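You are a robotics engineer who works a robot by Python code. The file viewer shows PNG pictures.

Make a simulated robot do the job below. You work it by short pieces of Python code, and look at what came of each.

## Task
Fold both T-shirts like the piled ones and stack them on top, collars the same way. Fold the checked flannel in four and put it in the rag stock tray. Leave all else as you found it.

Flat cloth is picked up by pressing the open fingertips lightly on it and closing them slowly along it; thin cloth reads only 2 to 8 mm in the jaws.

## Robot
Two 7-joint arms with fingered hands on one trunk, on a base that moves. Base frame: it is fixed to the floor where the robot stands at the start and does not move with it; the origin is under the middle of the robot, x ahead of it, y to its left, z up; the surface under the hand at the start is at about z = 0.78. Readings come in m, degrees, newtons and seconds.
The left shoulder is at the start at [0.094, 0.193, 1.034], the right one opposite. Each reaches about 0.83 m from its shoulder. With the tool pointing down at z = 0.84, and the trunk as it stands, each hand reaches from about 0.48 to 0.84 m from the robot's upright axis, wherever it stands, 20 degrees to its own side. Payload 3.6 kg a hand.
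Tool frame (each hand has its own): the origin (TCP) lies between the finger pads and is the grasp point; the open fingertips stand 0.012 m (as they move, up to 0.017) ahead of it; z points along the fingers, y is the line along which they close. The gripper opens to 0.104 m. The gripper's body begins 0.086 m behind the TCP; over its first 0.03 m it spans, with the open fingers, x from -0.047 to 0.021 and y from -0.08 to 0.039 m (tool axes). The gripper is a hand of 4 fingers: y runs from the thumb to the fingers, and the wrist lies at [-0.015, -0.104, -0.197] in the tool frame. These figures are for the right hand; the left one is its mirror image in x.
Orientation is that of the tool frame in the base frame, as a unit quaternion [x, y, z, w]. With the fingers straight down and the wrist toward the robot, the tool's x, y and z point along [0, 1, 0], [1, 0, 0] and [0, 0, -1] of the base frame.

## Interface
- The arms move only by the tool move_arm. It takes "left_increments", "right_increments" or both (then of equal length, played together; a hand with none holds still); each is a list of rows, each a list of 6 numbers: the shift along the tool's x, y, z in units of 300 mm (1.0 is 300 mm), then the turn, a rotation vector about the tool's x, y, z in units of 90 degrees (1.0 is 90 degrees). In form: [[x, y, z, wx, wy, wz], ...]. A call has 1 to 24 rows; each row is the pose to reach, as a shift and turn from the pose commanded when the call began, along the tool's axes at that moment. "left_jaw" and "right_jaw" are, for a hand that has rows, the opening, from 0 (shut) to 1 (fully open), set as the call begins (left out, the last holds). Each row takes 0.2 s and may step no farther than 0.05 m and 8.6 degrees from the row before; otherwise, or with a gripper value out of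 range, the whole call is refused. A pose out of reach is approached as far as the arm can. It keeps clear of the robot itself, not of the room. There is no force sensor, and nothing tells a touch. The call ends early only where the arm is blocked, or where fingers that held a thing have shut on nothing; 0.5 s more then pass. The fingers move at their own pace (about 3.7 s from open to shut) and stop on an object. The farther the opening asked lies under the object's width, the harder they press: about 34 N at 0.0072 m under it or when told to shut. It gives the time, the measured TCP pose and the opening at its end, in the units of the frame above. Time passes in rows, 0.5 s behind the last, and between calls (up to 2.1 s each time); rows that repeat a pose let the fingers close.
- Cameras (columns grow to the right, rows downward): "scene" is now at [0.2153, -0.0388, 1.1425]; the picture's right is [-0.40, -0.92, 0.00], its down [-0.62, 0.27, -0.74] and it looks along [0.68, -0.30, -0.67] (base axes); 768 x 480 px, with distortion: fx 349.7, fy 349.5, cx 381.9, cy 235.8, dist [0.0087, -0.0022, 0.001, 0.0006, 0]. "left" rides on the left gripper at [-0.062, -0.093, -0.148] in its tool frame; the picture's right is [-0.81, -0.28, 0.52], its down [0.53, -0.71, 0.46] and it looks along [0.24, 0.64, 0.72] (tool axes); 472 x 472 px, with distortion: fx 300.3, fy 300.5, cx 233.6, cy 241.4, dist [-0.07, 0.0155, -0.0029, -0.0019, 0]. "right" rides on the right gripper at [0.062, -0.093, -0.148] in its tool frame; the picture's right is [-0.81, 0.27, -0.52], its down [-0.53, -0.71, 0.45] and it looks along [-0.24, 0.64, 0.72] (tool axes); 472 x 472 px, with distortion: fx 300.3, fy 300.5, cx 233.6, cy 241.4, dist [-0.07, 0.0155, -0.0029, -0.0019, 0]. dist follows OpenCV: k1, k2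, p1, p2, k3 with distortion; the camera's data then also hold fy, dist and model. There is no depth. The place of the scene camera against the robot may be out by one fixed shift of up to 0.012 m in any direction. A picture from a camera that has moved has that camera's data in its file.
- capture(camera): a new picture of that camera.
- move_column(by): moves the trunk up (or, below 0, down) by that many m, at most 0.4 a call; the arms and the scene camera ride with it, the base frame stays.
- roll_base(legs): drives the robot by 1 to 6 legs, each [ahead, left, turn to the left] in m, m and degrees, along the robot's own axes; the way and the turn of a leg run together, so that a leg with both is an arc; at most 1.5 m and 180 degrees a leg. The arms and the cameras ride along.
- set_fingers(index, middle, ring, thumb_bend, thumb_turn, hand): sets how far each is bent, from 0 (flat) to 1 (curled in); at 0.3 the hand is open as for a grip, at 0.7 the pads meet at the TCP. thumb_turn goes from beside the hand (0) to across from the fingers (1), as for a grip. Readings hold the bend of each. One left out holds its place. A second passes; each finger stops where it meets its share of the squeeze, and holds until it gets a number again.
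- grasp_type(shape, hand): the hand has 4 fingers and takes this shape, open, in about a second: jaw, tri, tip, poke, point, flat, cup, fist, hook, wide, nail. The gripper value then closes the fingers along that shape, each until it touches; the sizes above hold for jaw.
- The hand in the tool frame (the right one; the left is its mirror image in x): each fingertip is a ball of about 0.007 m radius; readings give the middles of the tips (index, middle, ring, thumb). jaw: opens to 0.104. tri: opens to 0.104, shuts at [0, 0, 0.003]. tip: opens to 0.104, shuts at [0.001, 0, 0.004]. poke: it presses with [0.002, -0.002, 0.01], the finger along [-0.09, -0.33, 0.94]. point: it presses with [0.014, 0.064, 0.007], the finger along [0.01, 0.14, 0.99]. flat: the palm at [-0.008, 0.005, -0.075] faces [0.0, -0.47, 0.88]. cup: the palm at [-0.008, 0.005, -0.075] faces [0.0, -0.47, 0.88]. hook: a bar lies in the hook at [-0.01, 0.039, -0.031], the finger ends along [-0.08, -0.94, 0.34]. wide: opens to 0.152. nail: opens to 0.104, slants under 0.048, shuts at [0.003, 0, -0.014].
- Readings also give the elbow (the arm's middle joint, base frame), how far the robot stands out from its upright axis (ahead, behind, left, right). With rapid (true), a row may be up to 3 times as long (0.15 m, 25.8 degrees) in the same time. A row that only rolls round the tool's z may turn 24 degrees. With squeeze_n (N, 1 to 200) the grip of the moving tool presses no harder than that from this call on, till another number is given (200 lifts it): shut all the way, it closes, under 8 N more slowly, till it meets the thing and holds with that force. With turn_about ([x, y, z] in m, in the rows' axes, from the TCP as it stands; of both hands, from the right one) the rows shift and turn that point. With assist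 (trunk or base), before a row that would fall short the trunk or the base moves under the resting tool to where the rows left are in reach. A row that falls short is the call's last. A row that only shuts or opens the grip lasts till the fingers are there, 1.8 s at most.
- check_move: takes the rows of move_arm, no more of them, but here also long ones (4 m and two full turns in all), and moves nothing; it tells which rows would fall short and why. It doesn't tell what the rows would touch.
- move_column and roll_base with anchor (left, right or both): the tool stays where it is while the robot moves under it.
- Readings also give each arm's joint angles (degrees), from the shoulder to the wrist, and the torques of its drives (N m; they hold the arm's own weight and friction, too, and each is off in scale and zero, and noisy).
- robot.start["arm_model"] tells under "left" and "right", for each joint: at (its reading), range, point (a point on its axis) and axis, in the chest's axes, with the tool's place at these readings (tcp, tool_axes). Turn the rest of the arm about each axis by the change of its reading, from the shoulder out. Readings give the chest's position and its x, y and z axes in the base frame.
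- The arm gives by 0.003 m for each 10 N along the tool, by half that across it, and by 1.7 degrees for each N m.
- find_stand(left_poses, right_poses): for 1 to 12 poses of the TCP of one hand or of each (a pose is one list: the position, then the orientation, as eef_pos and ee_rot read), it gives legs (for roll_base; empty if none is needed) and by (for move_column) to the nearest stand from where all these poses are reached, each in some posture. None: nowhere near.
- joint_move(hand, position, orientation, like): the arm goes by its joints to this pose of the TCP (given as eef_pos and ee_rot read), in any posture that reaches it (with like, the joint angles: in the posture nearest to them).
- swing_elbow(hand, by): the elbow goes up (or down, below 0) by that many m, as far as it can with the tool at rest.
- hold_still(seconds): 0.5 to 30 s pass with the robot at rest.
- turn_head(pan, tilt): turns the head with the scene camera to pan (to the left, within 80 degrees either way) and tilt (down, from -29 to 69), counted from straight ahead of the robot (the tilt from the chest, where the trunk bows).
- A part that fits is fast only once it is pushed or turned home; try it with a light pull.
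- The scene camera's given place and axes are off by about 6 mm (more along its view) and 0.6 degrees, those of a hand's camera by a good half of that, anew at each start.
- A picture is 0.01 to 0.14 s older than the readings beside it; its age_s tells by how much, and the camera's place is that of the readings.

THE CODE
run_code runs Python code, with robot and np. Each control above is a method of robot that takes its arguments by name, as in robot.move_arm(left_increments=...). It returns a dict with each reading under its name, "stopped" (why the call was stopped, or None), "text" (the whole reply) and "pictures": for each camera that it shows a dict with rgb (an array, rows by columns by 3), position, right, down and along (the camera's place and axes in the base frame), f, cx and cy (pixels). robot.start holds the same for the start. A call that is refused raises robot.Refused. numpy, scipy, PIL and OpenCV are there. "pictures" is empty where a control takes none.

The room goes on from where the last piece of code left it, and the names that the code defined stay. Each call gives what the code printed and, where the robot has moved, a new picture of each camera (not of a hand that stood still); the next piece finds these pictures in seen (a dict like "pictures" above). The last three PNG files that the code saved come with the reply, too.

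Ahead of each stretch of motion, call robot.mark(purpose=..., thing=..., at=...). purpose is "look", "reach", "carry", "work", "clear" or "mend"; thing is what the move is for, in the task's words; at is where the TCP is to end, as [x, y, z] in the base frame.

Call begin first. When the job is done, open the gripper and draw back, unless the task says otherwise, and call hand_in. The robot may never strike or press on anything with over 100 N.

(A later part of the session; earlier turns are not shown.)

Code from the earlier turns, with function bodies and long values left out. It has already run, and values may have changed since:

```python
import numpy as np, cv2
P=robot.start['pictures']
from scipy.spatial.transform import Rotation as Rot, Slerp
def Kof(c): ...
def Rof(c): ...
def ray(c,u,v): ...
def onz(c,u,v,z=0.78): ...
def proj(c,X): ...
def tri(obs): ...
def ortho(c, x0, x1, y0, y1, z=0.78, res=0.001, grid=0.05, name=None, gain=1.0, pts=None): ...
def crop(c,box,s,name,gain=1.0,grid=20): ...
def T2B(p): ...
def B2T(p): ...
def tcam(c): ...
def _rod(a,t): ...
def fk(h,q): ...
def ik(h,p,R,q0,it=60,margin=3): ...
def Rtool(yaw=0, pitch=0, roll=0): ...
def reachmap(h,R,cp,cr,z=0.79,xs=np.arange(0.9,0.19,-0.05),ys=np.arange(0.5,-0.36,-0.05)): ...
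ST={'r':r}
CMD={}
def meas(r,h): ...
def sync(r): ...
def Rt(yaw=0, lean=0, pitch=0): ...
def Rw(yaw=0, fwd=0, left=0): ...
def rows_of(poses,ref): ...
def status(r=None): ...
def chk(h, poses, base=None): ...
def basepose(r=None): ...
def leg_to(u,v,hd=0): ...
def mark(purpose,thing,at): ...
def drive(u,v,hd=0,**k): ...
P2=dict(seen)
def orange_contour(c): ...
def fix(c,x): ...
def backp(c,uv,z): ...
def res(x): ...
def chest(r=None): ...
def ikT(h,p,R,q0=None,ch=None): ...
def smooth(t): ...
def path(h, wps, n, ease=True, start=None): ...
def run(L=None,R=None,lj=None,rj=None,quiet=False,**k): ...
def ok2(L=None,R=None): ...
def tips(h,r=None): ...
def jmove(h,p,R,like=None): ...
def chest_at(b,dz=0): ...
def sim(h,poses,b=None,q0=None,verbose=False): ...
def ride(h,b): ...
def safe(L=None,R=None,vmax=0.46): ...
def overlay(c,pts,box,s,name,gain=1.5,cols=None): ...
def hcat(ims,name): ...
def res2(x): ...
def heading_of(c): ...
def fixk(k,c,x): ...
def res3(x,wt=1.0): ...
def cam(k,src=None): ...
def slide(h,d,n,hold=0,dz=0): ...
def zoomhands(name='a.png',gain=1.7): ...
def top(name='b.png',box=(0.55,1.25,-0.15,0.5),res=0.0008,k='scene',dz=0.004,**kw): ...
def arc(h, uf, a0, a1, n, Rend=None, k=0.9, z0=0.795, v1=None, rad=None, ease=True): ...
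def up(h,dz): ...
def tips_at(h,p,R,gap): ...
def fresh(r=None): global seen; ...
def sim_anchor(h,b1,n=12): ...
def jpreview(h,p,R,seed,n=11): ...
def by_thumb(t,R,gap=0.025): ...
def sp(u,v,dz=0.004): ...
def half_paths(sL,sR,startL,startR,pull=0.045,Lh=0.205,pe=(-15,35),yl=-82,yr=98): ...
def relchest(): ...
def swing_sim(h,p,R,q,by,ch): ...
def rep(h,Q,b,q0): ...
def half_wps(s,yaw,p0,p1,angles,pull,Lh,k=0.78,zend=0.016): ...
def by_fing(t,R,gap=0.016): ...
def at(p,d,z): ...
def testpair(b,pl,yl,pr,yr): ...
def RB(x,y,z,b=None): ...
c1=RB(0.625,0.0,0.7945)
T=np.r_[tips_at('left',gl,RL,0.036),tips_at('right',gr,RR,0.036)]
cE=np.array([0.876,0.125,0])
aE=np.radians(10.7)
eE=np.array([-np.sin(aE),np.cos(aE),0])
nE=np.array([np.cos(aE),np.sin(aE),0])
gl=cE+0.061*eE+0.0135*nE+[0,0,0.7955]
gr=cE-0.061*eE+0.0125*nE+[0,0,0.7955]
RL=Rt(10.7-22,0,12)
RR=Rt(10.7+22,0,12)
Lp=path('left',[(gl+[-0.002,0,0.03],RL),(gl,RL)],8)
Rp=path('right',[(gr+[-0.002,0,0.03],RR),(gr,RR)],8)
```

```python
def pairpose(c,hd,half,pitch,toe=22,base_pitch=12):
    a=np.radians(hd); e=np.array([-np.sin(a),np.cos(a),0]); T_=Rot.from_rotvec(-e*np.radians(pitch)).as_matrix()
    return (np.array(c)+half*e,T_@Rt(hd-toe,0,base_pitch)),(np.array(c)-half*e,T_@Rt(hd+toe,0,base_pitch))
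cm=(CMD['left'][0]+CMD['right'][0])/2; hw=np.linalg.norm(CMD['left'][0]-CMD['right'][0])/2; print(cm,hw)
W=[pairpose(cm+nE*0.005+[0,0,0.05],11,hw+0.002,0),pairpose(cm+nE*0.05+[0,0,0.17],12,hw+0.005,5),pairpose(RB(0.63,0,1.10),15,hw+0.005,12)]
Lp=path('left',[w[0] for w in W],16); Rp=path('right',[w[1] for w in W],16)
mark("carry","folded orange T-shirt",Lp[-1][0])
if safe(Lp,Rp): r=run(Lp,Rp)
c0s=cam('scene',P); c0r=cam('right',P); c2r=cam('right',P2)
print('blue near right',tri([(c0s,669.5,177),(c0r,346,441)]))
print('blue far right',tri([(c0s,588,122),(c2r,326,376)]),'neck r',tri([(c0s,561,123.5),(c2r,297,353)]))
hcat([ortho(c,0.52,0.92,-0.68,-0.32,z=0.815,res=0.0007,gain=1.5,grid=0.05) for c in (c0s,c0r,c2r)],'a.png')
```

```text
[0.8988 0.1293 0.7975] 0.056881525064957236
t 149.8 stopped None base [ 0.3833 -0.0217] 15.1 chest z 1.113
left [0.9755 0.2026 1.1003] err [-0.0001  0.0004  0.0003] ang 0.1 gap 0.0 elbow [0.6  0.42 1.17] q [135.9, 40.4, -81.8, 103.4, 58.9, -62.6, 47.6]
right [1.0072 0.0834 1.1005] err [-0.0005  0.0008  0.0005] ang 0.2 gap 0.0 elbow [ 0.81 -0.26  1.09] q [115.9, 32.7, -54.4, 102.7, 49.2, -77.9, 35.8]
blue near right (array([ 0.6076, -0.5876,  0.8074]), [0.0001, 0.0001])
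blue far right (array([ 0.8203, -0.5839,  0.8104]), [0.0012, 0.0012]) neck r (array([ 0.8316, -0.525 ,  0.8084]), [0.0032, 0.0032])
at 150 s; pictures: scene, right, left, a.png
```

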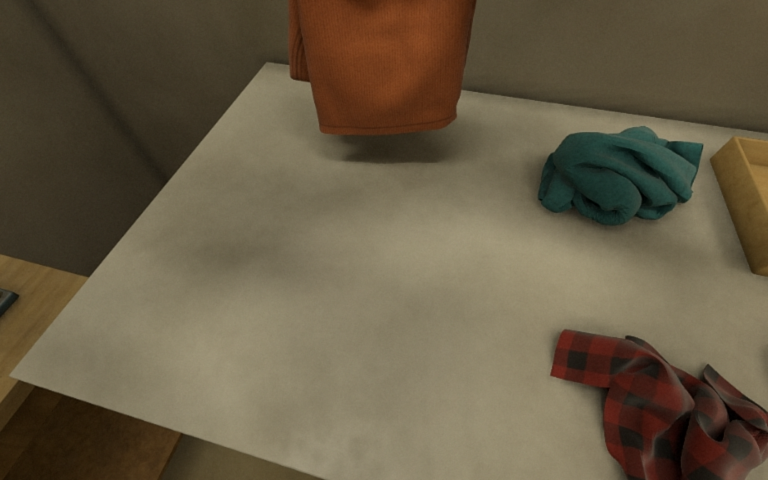

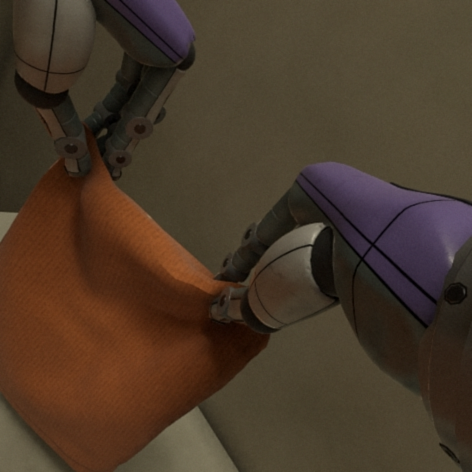

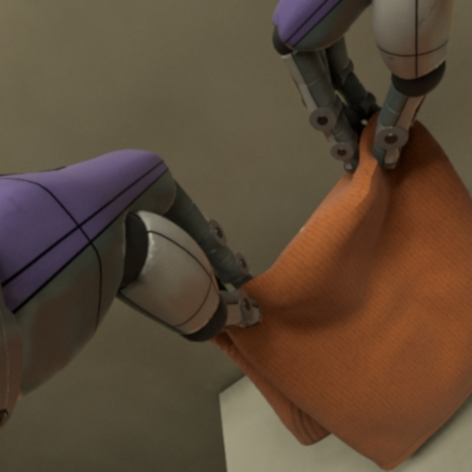

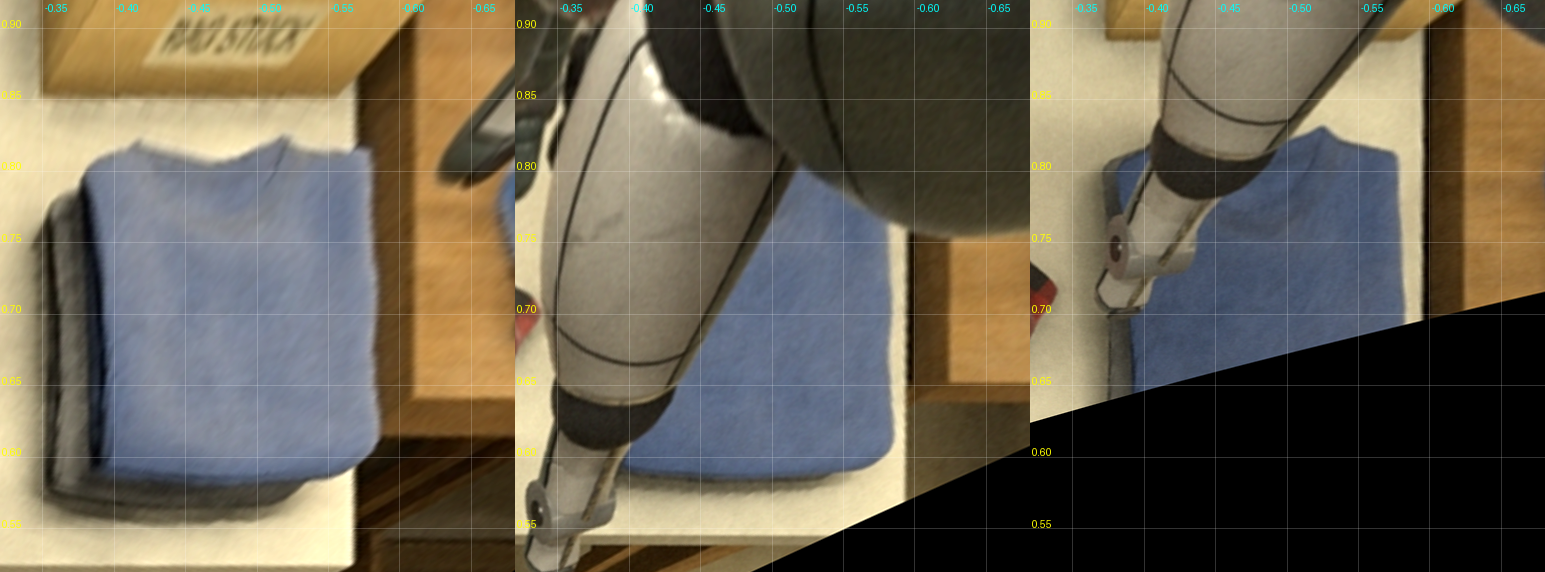

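```python
mark("carry","folded orange T-shirt to the pile",[0.71,-0.488,1.10])
r=drive(0.08,-0.488,1.5)
r=robot.turn_head(pan=0,tilt=42); ST['r']=r
fresh()
```

```text
t 154.2 stopped None base [ 0.0818 -0.4881] 1.9 chest z 1.1129
left [ 0.7092 -0.4025  1.0996] err [0. 0. 0.] ang 0.0 gap 0.0 elbow [ 0.4  -0.1   1.16] q [135.9, 40.5, -81.8, 103.5, 58.7, -62.6, 47.7]
right [ 0.7131 -0.5255  1.0999] err [0. 0. 0.] ang 0.0 gap 0.0 elbow [ 0.45 -0.82  1.09] q [115.8, 32.8, -54.4, 102.8, 49.1, -77.9, 35.9]
at 156 s; pictures: scene, right, left
```

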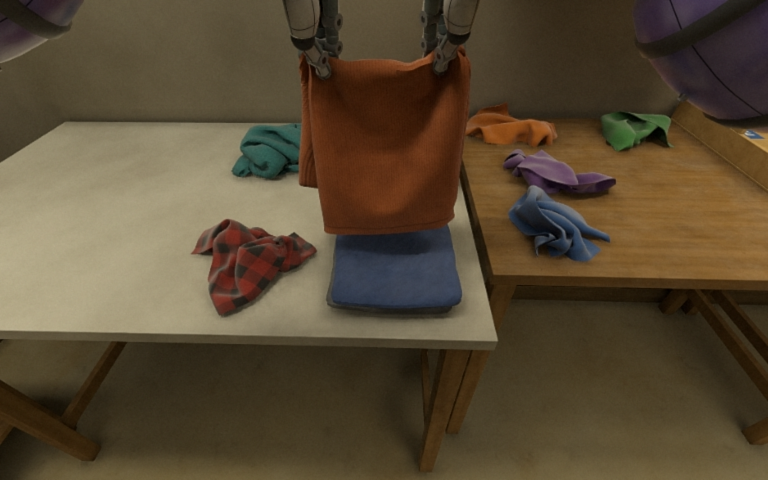

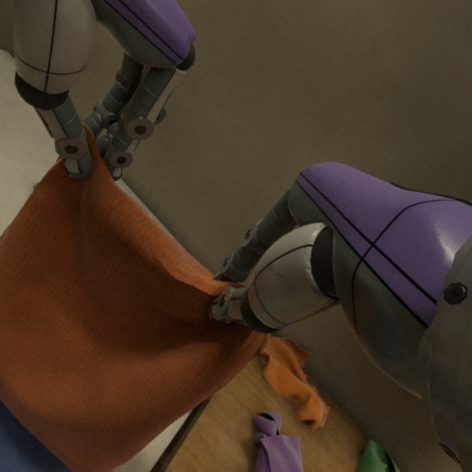

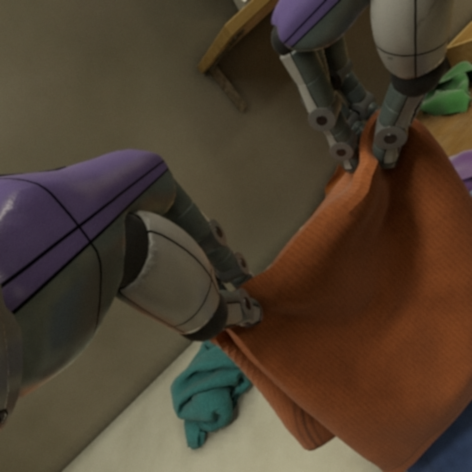

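```python
cs,cl,cr=cam('scene'),cam('left'),cam('right'); print(cs['position'])
print('collar-half corner',tri([(cs,300,186),(cl,305,451)]))
for u in (0.68,0.70,0.72):
    print(u,[ (cs['position']+ray(cs,a,b)*(u-cs['position'][0])/ray(cs,a,b)[0]).round(3) for a,b in ((326,233),(454,219),(303,57),(468,55))])
print('blue near',[onz(cs,a,b,0.808).round(3) for a,b in ((331,301),(462,302),(395,310))])
crop(seen['scene'],(280,20,490,330),4,'a.png',1.7); crop(seen['left'],(180,250,472,472),4,'b.png',1.8)
```

```text
[ 0.2941 -0.4773  1.2182]
collar-half corner (array([ 0.7288, -0.3381,  0.9174]), [0.0015, 0.0015])
0.68 [array([ 0.68 , -0.38 ,  0.867]), array([ 0.68 , -0.567,  0.897]), array([ 0.68 , -0.385,  1.111]), array([ 0.68 , -0.553,  1.113])]
0.7 [array([ 0.7  , -0.375,  0.848]), array([ 0.7  , -0.572,  0.881]), array([ 0.7  , -0.38 ,  1.105]), array([ 0.7  , -0.557,  1.107])]
0.72 [array([ 0.72, -0.37,  0.83]), array([ 0.72 , -0.577,  0.864]), array([ 0.72 , -0.375,  1.099]), array([ 0.72 , -0.56 ,  1.102])]
blue near [array([ 0.599, -0.393,  0.808]), array([ 0.602, -0.581,  0.808]), array([ 0.586, -0.485,  0.808])]
at 156 s; pictures: a.png, b.png
```

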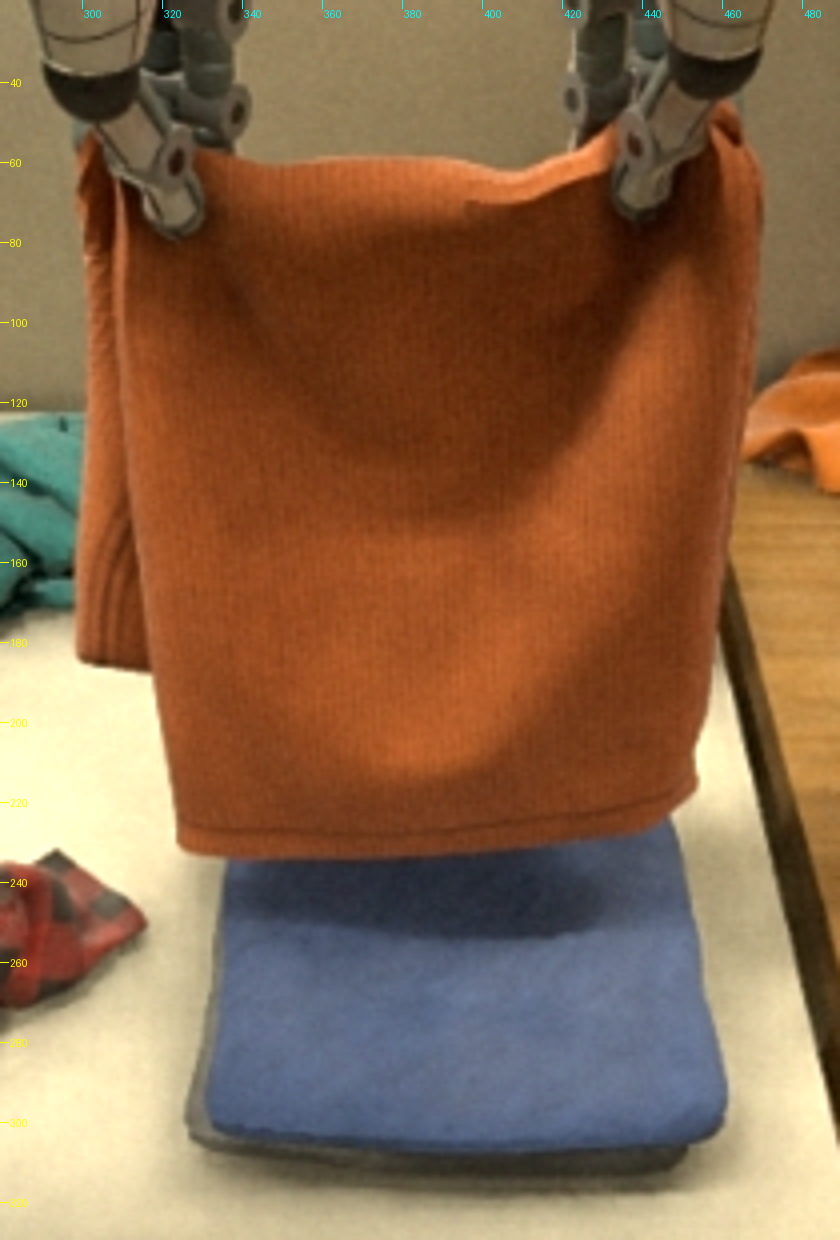

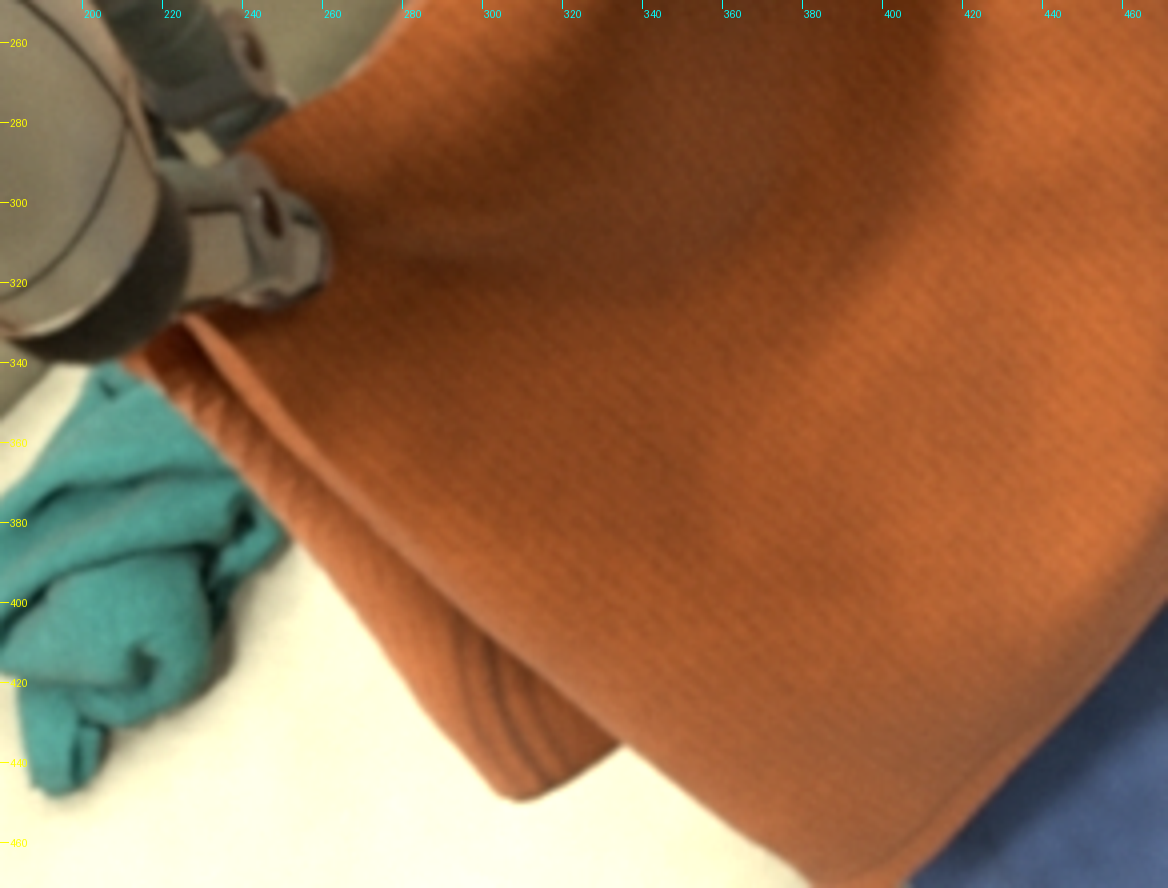

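```python
hw2=hw+0.005; vc=-0.484
prof=[(0.80,1.10,14),(0.853,1.08,16),(0.853,1.052,16),(0.82,1.035,19),(0.76,0.995,25),(0.70,0.935,31)]
W=[pairpose([u,vc+(u-0.7)*0.03,z],1.8,hw2,p) for u,z,p in prof]
Lp=path('left',[w[0] for w in W],20); Rp=path('right',[w[1] for w in W],20)
mark("carry","folded orange T-shirt onto the pile",[0.602,vc,0.835])
if safe(Lp,Rp): r=run(Lp,Rp)
```

```text
t 160.2 stopped None base [ 0.0817 -0.4883] 1.9 chest z 1.113
left [ 0.6973 -0.4229  0.9352] err [-0.0007 -0.0008  0.0002] ang 0.3 gap 0.0 elbow [ 0.39 -0.1   1.03] q [104.6, 42.7, -85.3, 117.8, -1.5, -58.6, 71.8]
right [ 0.7014 -0.5461  0.9356] err [-0.0006 -0.0003  0.0006] ang 0.1 gap 0.0 elbow [ 0.36 -0.86  0.94] q [79.5, 42.0, -54.8, 119.1, 2.6, -53.9, 47.7]
at 160 s; pictures: scene, right, left
```

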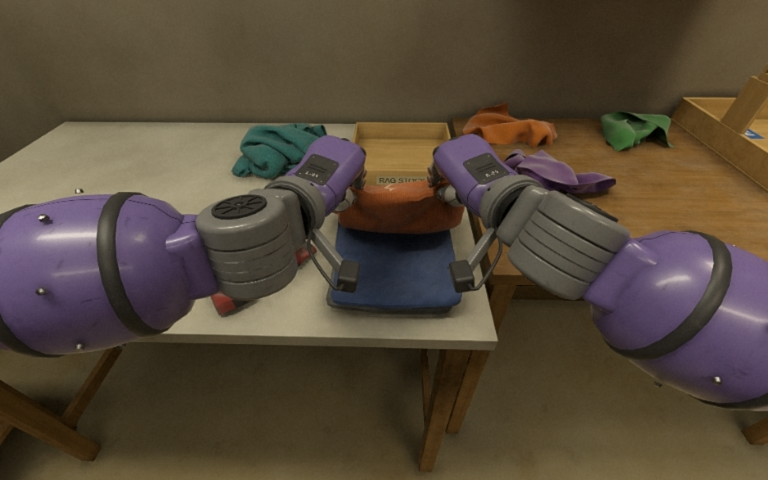

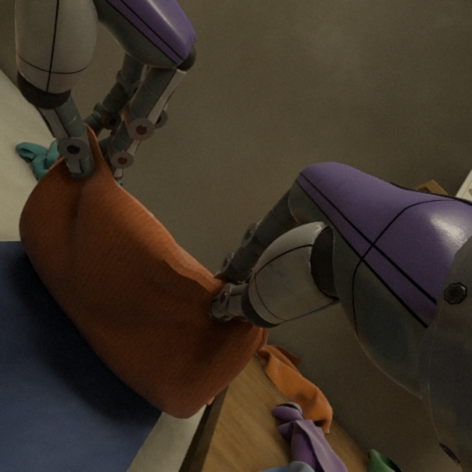

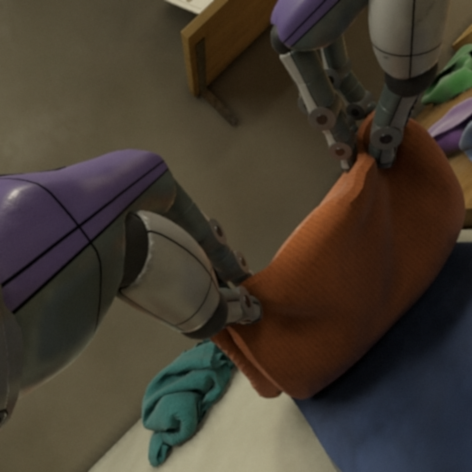

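```python
def safe(L=None,R=None,vmax=0.46):
    g=True
    for h,Q in (('left',L),('right',R)):
        if Q is None: continue
        E,EL,q=sim(h,Q)
        m=EL[:,0]<0.76
        if E.max()>0.002: print(h,'ik err',E.round(3)); 
        if h=='left' and m.any() and EL[m,1].max()>vmax: print('ELBOW',EL[EL[:,1].argmax()]); g=False
        m=(EL[:,0]>0.46)|(EL[:,1]>0.36)
        if m.any() and EL[m,2].min()<0.90: print(h,'LOW ELBOW',EL[m][EL[m,2].argmin()]); g=False
        if q[-1,1]>95: print(h,'note: q2',q[-1].round(0))
    return ok2(L,R) and g
prof=[(0.655,0.885,36),(0.62,0.85,39),(0.604,0.836,40)]
W=[pairpose([u,vc+(u-0.7)*0.03,z],1.8,hw2,p) for u,z,p in prof]
Lp=path('left',[w[0] for w in W],10); Rp=path('right',[w[1] for w in W],10)
if safe(Lp,Rp): r=run(Lp,Rp)
fresh(); top('a.png',box=(0.52,0.95,-0.7,-0.28),res=0.0005,dz=0.05)
```

```text
t 162.9 stopped None base [ 0.0817 -0.4883] 1.9 chest z 1.1128
left [ 0.6017 -0.4261  0.8391] err [-0.0003 -0.0011  0.0031] ang 0.2 gap 0.0 elbow [ 0.33 -0.09  0.95] q [82.9, 44.9, -93.1, 125.4, -41.5, -67.7, 83.5]
right [ 0.6054 -0.5496  0.8374] err [-0.0006 -0.0008  0.0014] ang 0.2 gap 0.0 elbow [ 0.26 -0.88  0.88] q [49.8, 44.4, -54.7, 126.6, -41.0, -47.3, 65.0]
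at 163 s; pictures: scene, right, left, a.png
```

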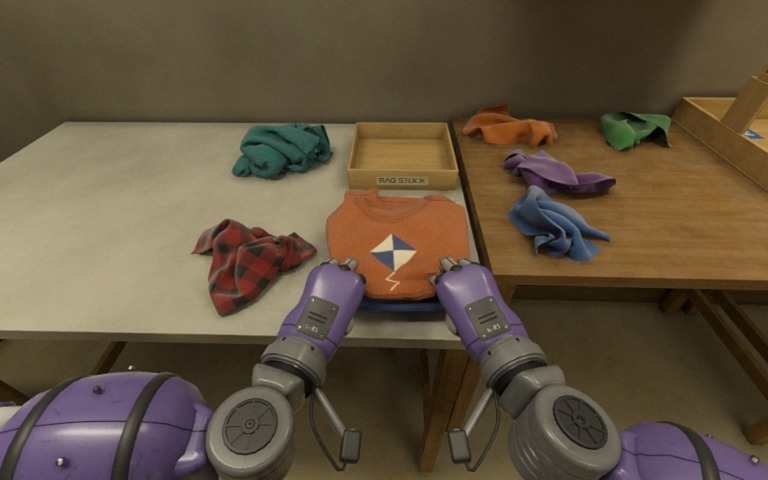

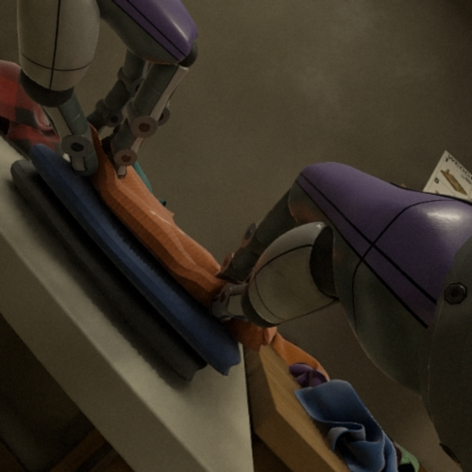

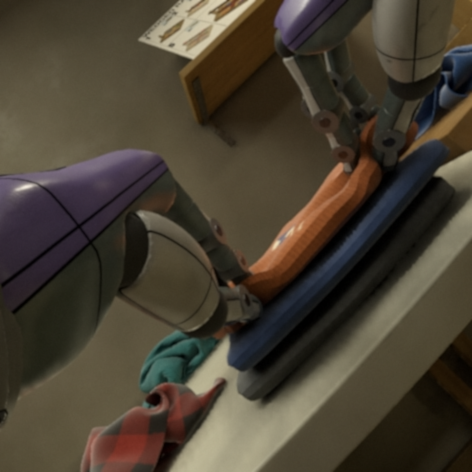

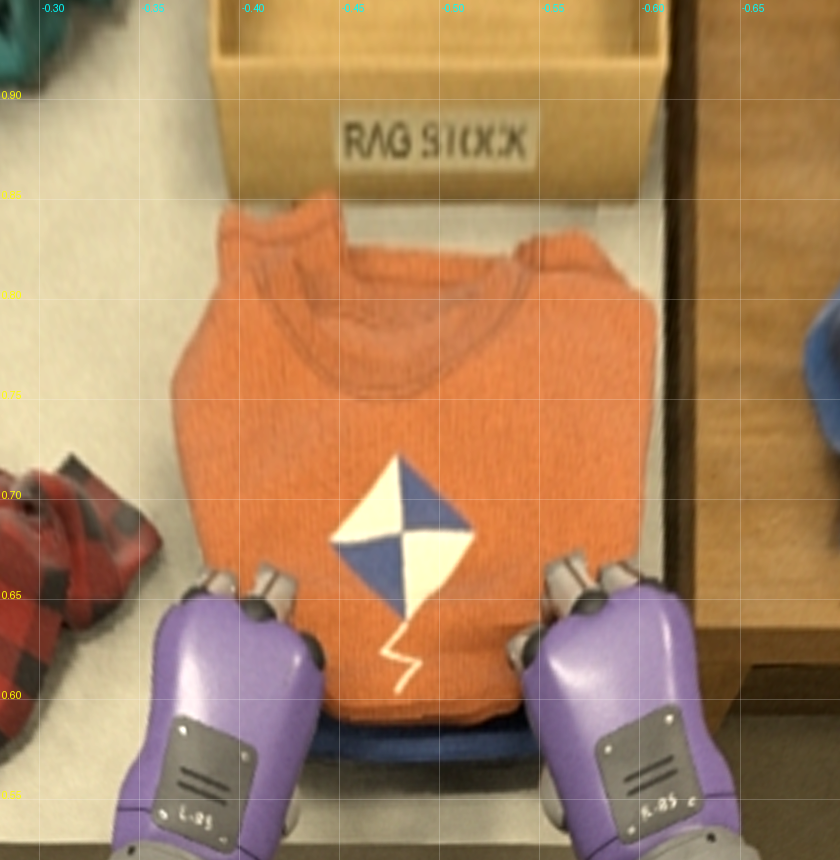

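```python
pl,pr=CMD['left'],CMD['right']
Lp=path('left',[(pl[0]+[-0.002,0,0.008],pl[1]),(pl[0]+[-0.035,0.008,0.012],pl[1]),(pl[0]+[-0.03,0.03,0.06],Rt(-30,0,40)),([0.66,-0.34,0.92],Rt(-45,0,20))],17)
Rp=path('right',[(pr[0]+[-0.002,0,0.008],pr[1]),(pr[0]+[-0.035,-0.008,0.012],pr[1]),(pr[0]+[-0.03,-0.03,0.06],Rt(32,0,40)),([0.66,-0.635,0.92],Rt(45,0,20))],17)
Lp=[(pl[0]+[0,0,0.004],pl[1])]+Lp; Rp=[(pr[0]+[0,0,0.004],pr[1])]+Rp
mark("clear","orange T-shirt on the pile",Lp[-1][0])
if safe(Lp,Rp): r=run(Lp,Rp,0.2,0.2)
fresh(); hcat([top(None,(0.55,0.9,-0.65,-0.33),0.0006,k,dz=0.06) for k in ('scene','left','right')],'a.png')
```

```text
t 167.4 stopped None base [ 0.0817 -0.4884] 1.9 chest z 1.1129
left [ 0.6595 -0.3407  0.9202] err [-0.0005 -0.0007  0.0002] ang 0.2 gap 0.022 elbow [ 0.34 -0.04  1.15] q [142.2, 56.4, -121.7, 106.4, 98.0, -15.6, -2.0]
right [ 0.6592 -0.6358  0.9196] err [-0.0008 -0.0008 -0.0004] ang 0.1 gap 0.0215 elbow [ 0.33 -0.94  1.06] q [104.7, 65.0, -73.9, 108.8, 84.1, -35.3, -1.4]
at 167 s; pictures: scene, right, left, a.png
```

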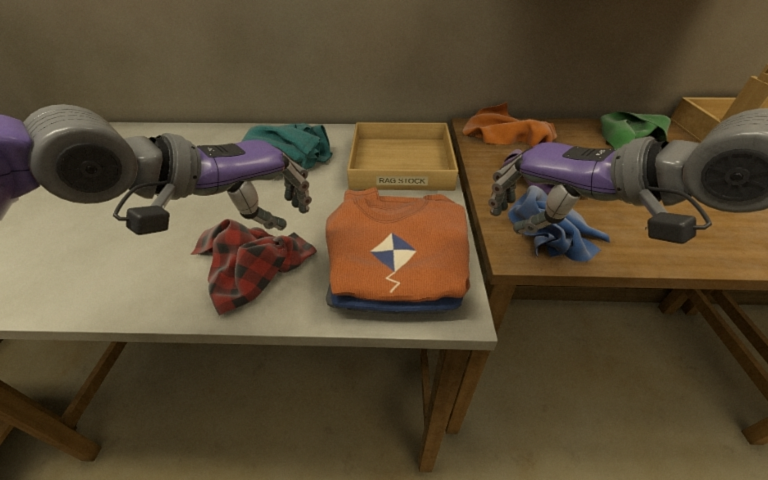

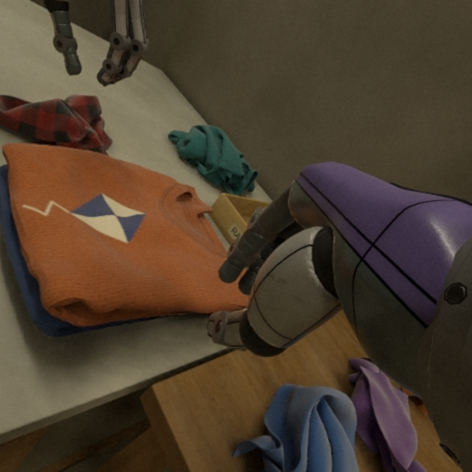

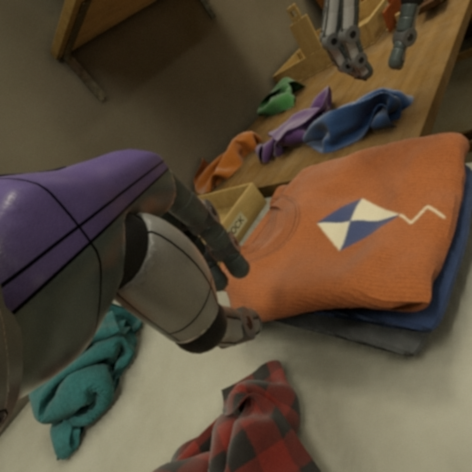

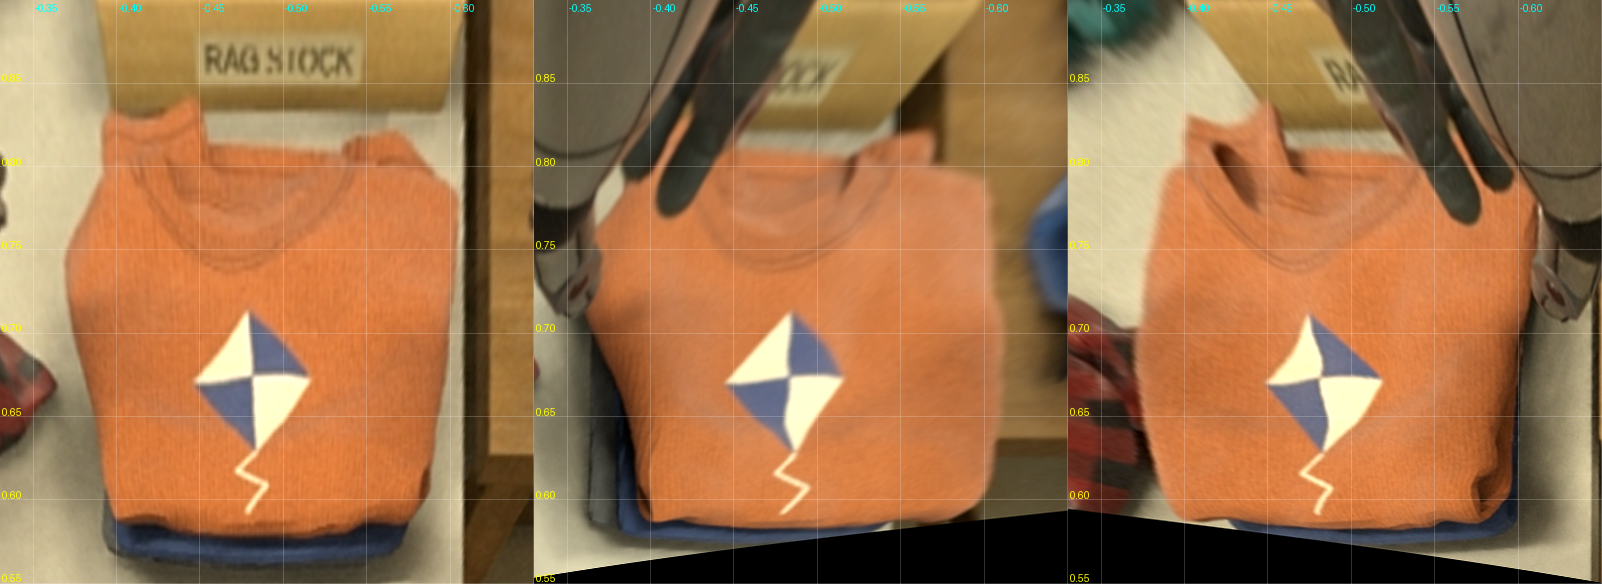

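```python
crop(seen['right'],(0,130,280,350),5,'a.png',1.8); crop(seen['left'],(200,120,472,370),5,'b.png',1.8); crop(seen['scene'],(310,170,490,320),7,'c.png',1.5)
```

```text
at 167 s; pictures: a.png, b.png, c.png
```

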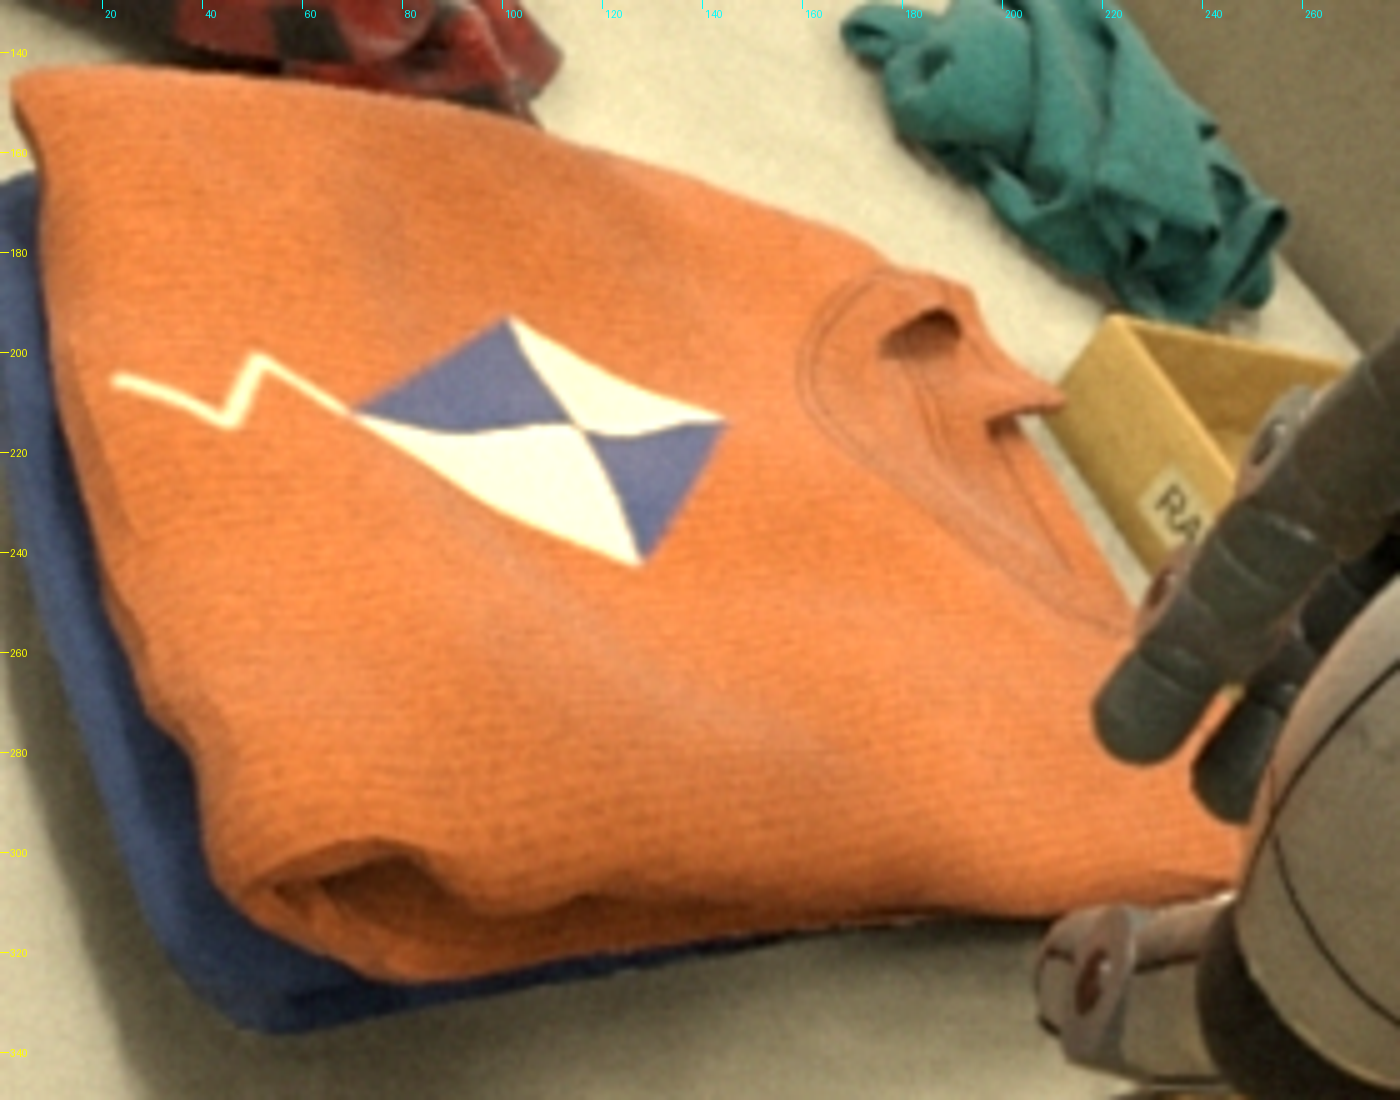

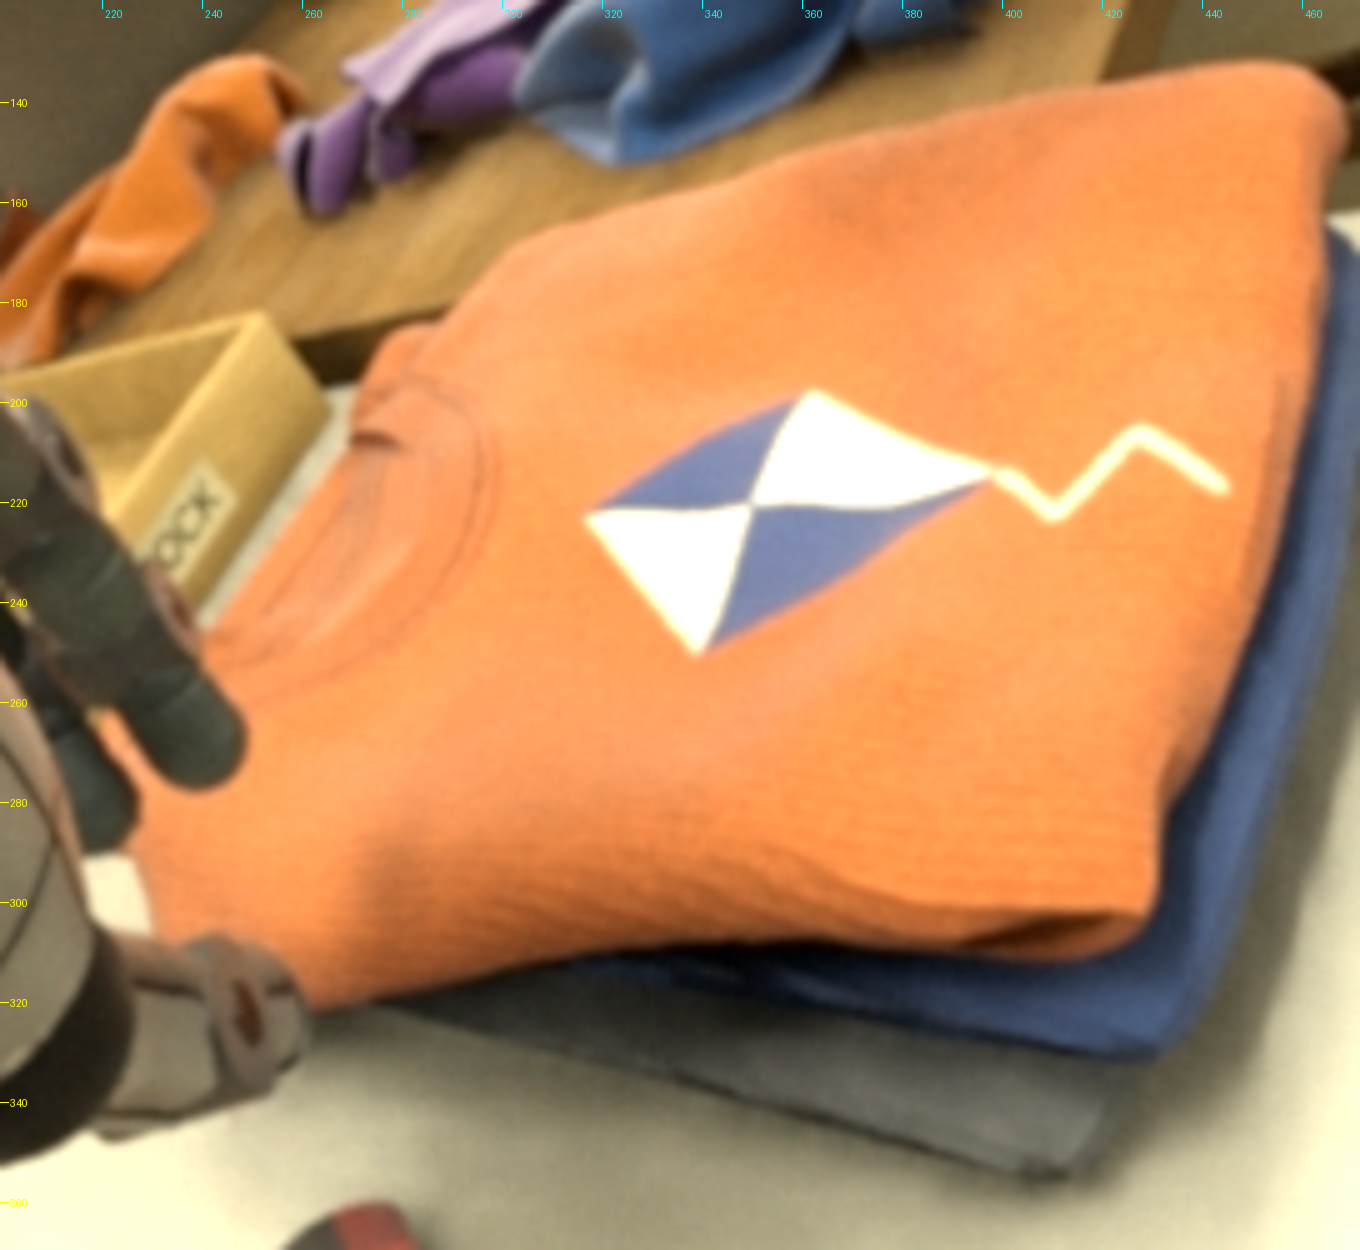

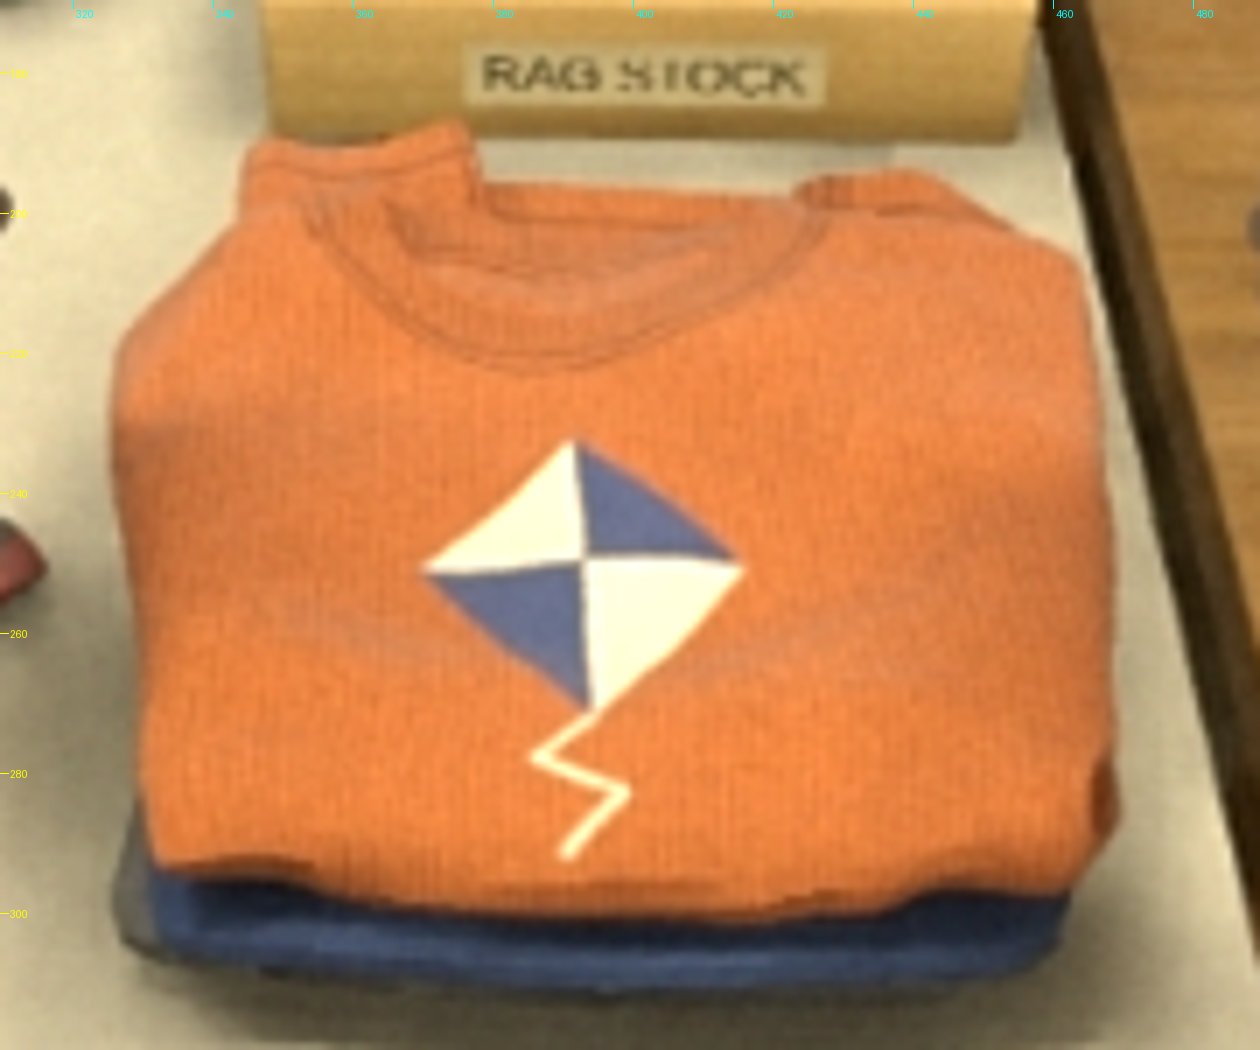

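```python
g2=0.021
RL=Rw(-80,14,0)@Rot.from_euler('x',-10,degrees=True).as_matrix(); RR=Rw(86,14,0)@Rot.from_euler('x',-10,degrees=True).as_matrix()
uL,uR=0.742,0.752
WL=[by_fing([uL-0.02,-0.340,0.875],RL,g2),by_fing([uL,-0.350,0.836],RL,g2)]; WR=[by_fing([uR-0.02,-0.634,0.875],RR,g2),by_fing([uR,-0.625,0.838],RR,g2)]
Lp=path('left',WL,11); Rp=path('right',WR,11)
Lp+=path('left',[by_fing([uL,-0.377,0.810],RL,g2)],7,start=Lp[-1]); Rp+=path('right',[by_fing([uR,-0.599,0.810],RR,g2)],7,start=Rp[-1])
mark("mend","orange T-shirt, tuck in the shoulders",Lp[-1][0])
if safe(Lp,Rp): r=run(Lp,Rp)
print(tips('left'),tips('right'))
fresh(); hcat([top(None,(0.55,0.9,-0.65,-0.33),0.0006,k,dz=0.06) for k in ('scene','left','right')],'a.png')
```

```text
t 171.5 stopped None base [ 0.0817 -0.4883] 1.9 chest z 1.1129
left [ 0.7386 -0.3571  0.816 ] err [-0.0001  0.0023  0.0059] ang 0.6 gap 0.0206 elbow [ 0.42 -0.13  1.04] q [110.0, 34.6, -90.2, 59.6, 132.0, -47.6, -85.4]
right [ 0.7495 -0.6184  0.8144] err [-0.001  -0.0015  0.0038] ang 0.5 gap 0.0209 elbow [ 0.43 -0.82  1.01] q [100.7, 33.4, -67.3, 52.6, 114.9, -62.3, -87.3]
[[ 0.7354 -0.3713  0.8143]
 [ 0.7517 -0.3693  0.8189]
 [ 0.7683 -0.3695  0.826 ]
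 [ 0.7369 -0.3401  0.8094]] [[ 0.7448 -0.6014  0.8132]
 [ 0.7611 -0.6035  0.8174]
 [ 0.777  -0.6032  0.8249]
 [ 0.7514 -0.6358  0.8083]]
at 172 s; pictures: scene, right, left, a.png
```

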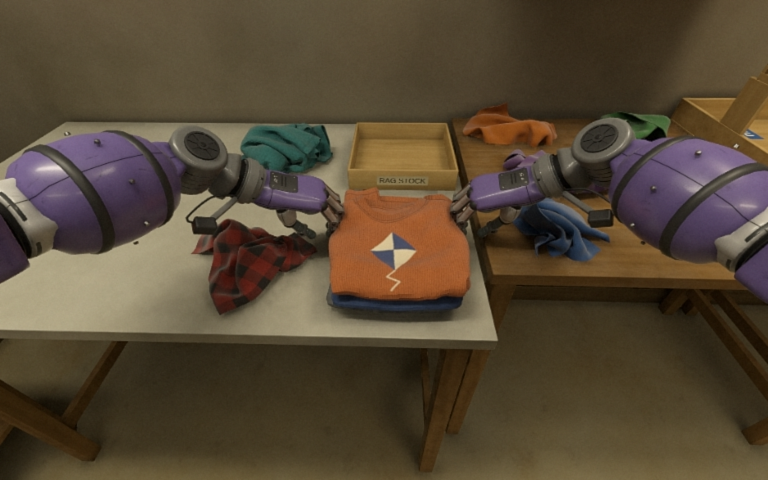

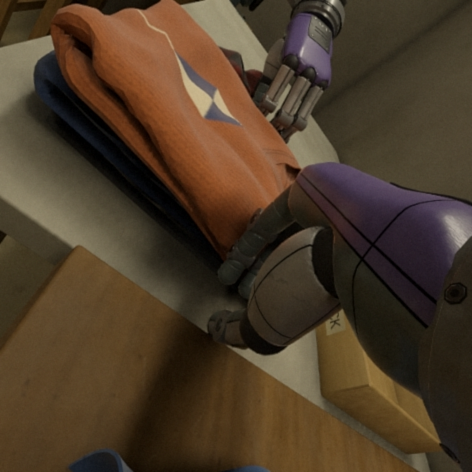

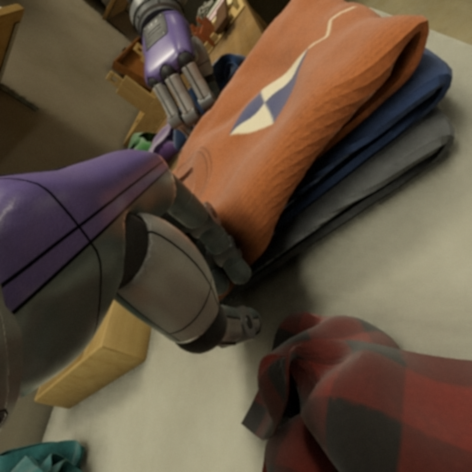

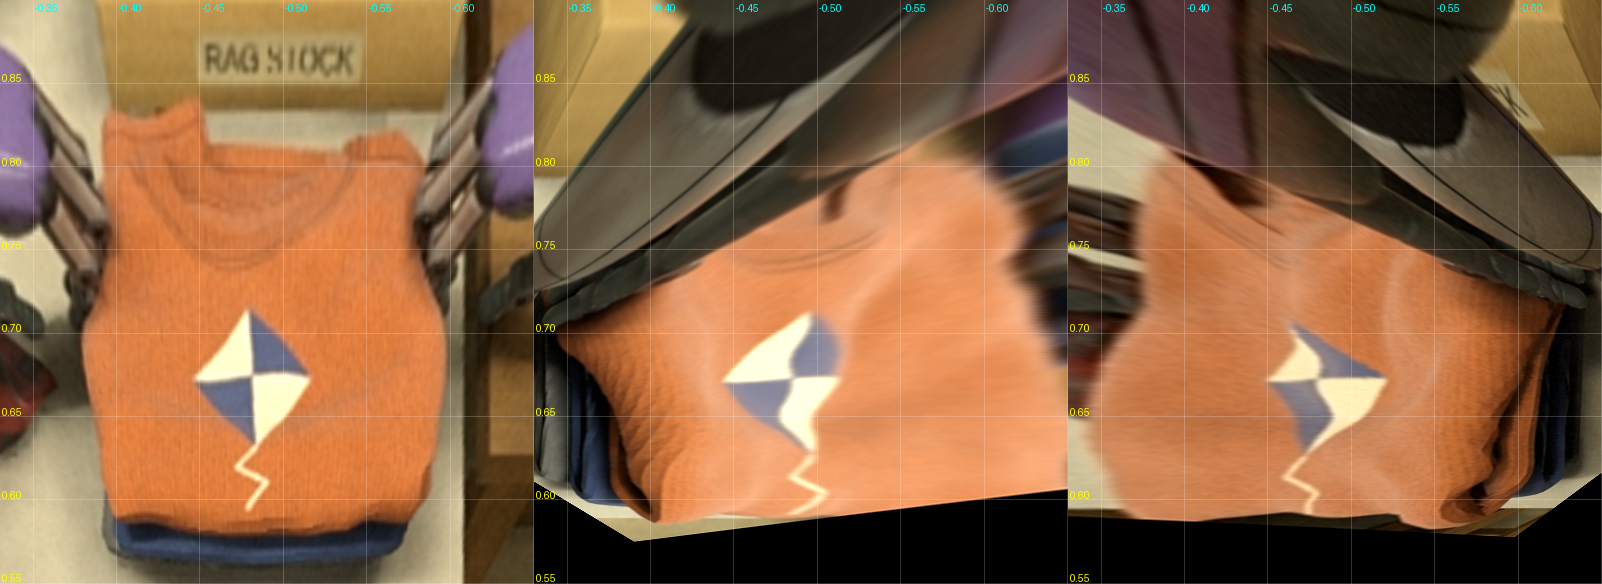

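```python
pl,pr=CMD['left'],CMD['right']
Lp=path('left',[(pl[0]+[0,0.018,0.008],pl[1]),(pl[0]+[-0.005,0.03,0.04],pl[1]),([0.70,-0.28,0.93],Rw(-45,10))],10)
Rp=path('right',[(pr[0]+[0,-0.018,0.006],pr[1]),(pr[0]+[-0.005,-0.026,0.04],pr[1]),([0.70,-0.65,0.95],Rw(45,10))],10)
mark("clear","orange T-shirt on the pile",Lp[-1][0])
if safe(Lp,Rp): r=run(Lp,Rp)
fresh(); hcat([top(None,(0.55,0.9,-0.65,-0.33),0.0006,k,dz=0.055) for k in ('scene','left','right')],'a.png')
crop(seen['scene'],(220,110,345,190),10,'b.png',2.0)
```

```text
t 174.2 stopped None base [ 0.0817 -0.4883] 1.9 chest z 1.114
left [ 0.6996 -0.2807  0.9301] err [-0.0004 -0.0007  0.0001] ang 0.2 gap 0.0223 elbow [ 0.35 -0.06  1.16] q [142.0, 51.8, -116.3, 92.3, 104.7, -34.5, -14.1]
right [ 0.6993 -0.6513  0.9503] err [-0.0007 -0.0013  0.0003] ang 0.4 gap 0.0209 elbow [ 0.38 -0.91  1.09] q [117.0, 54.9, -77.1, 97.4, 82.2, -54.4, -2.4]
at 174 s; pictures: scene, right, left, a.png, b.png
```

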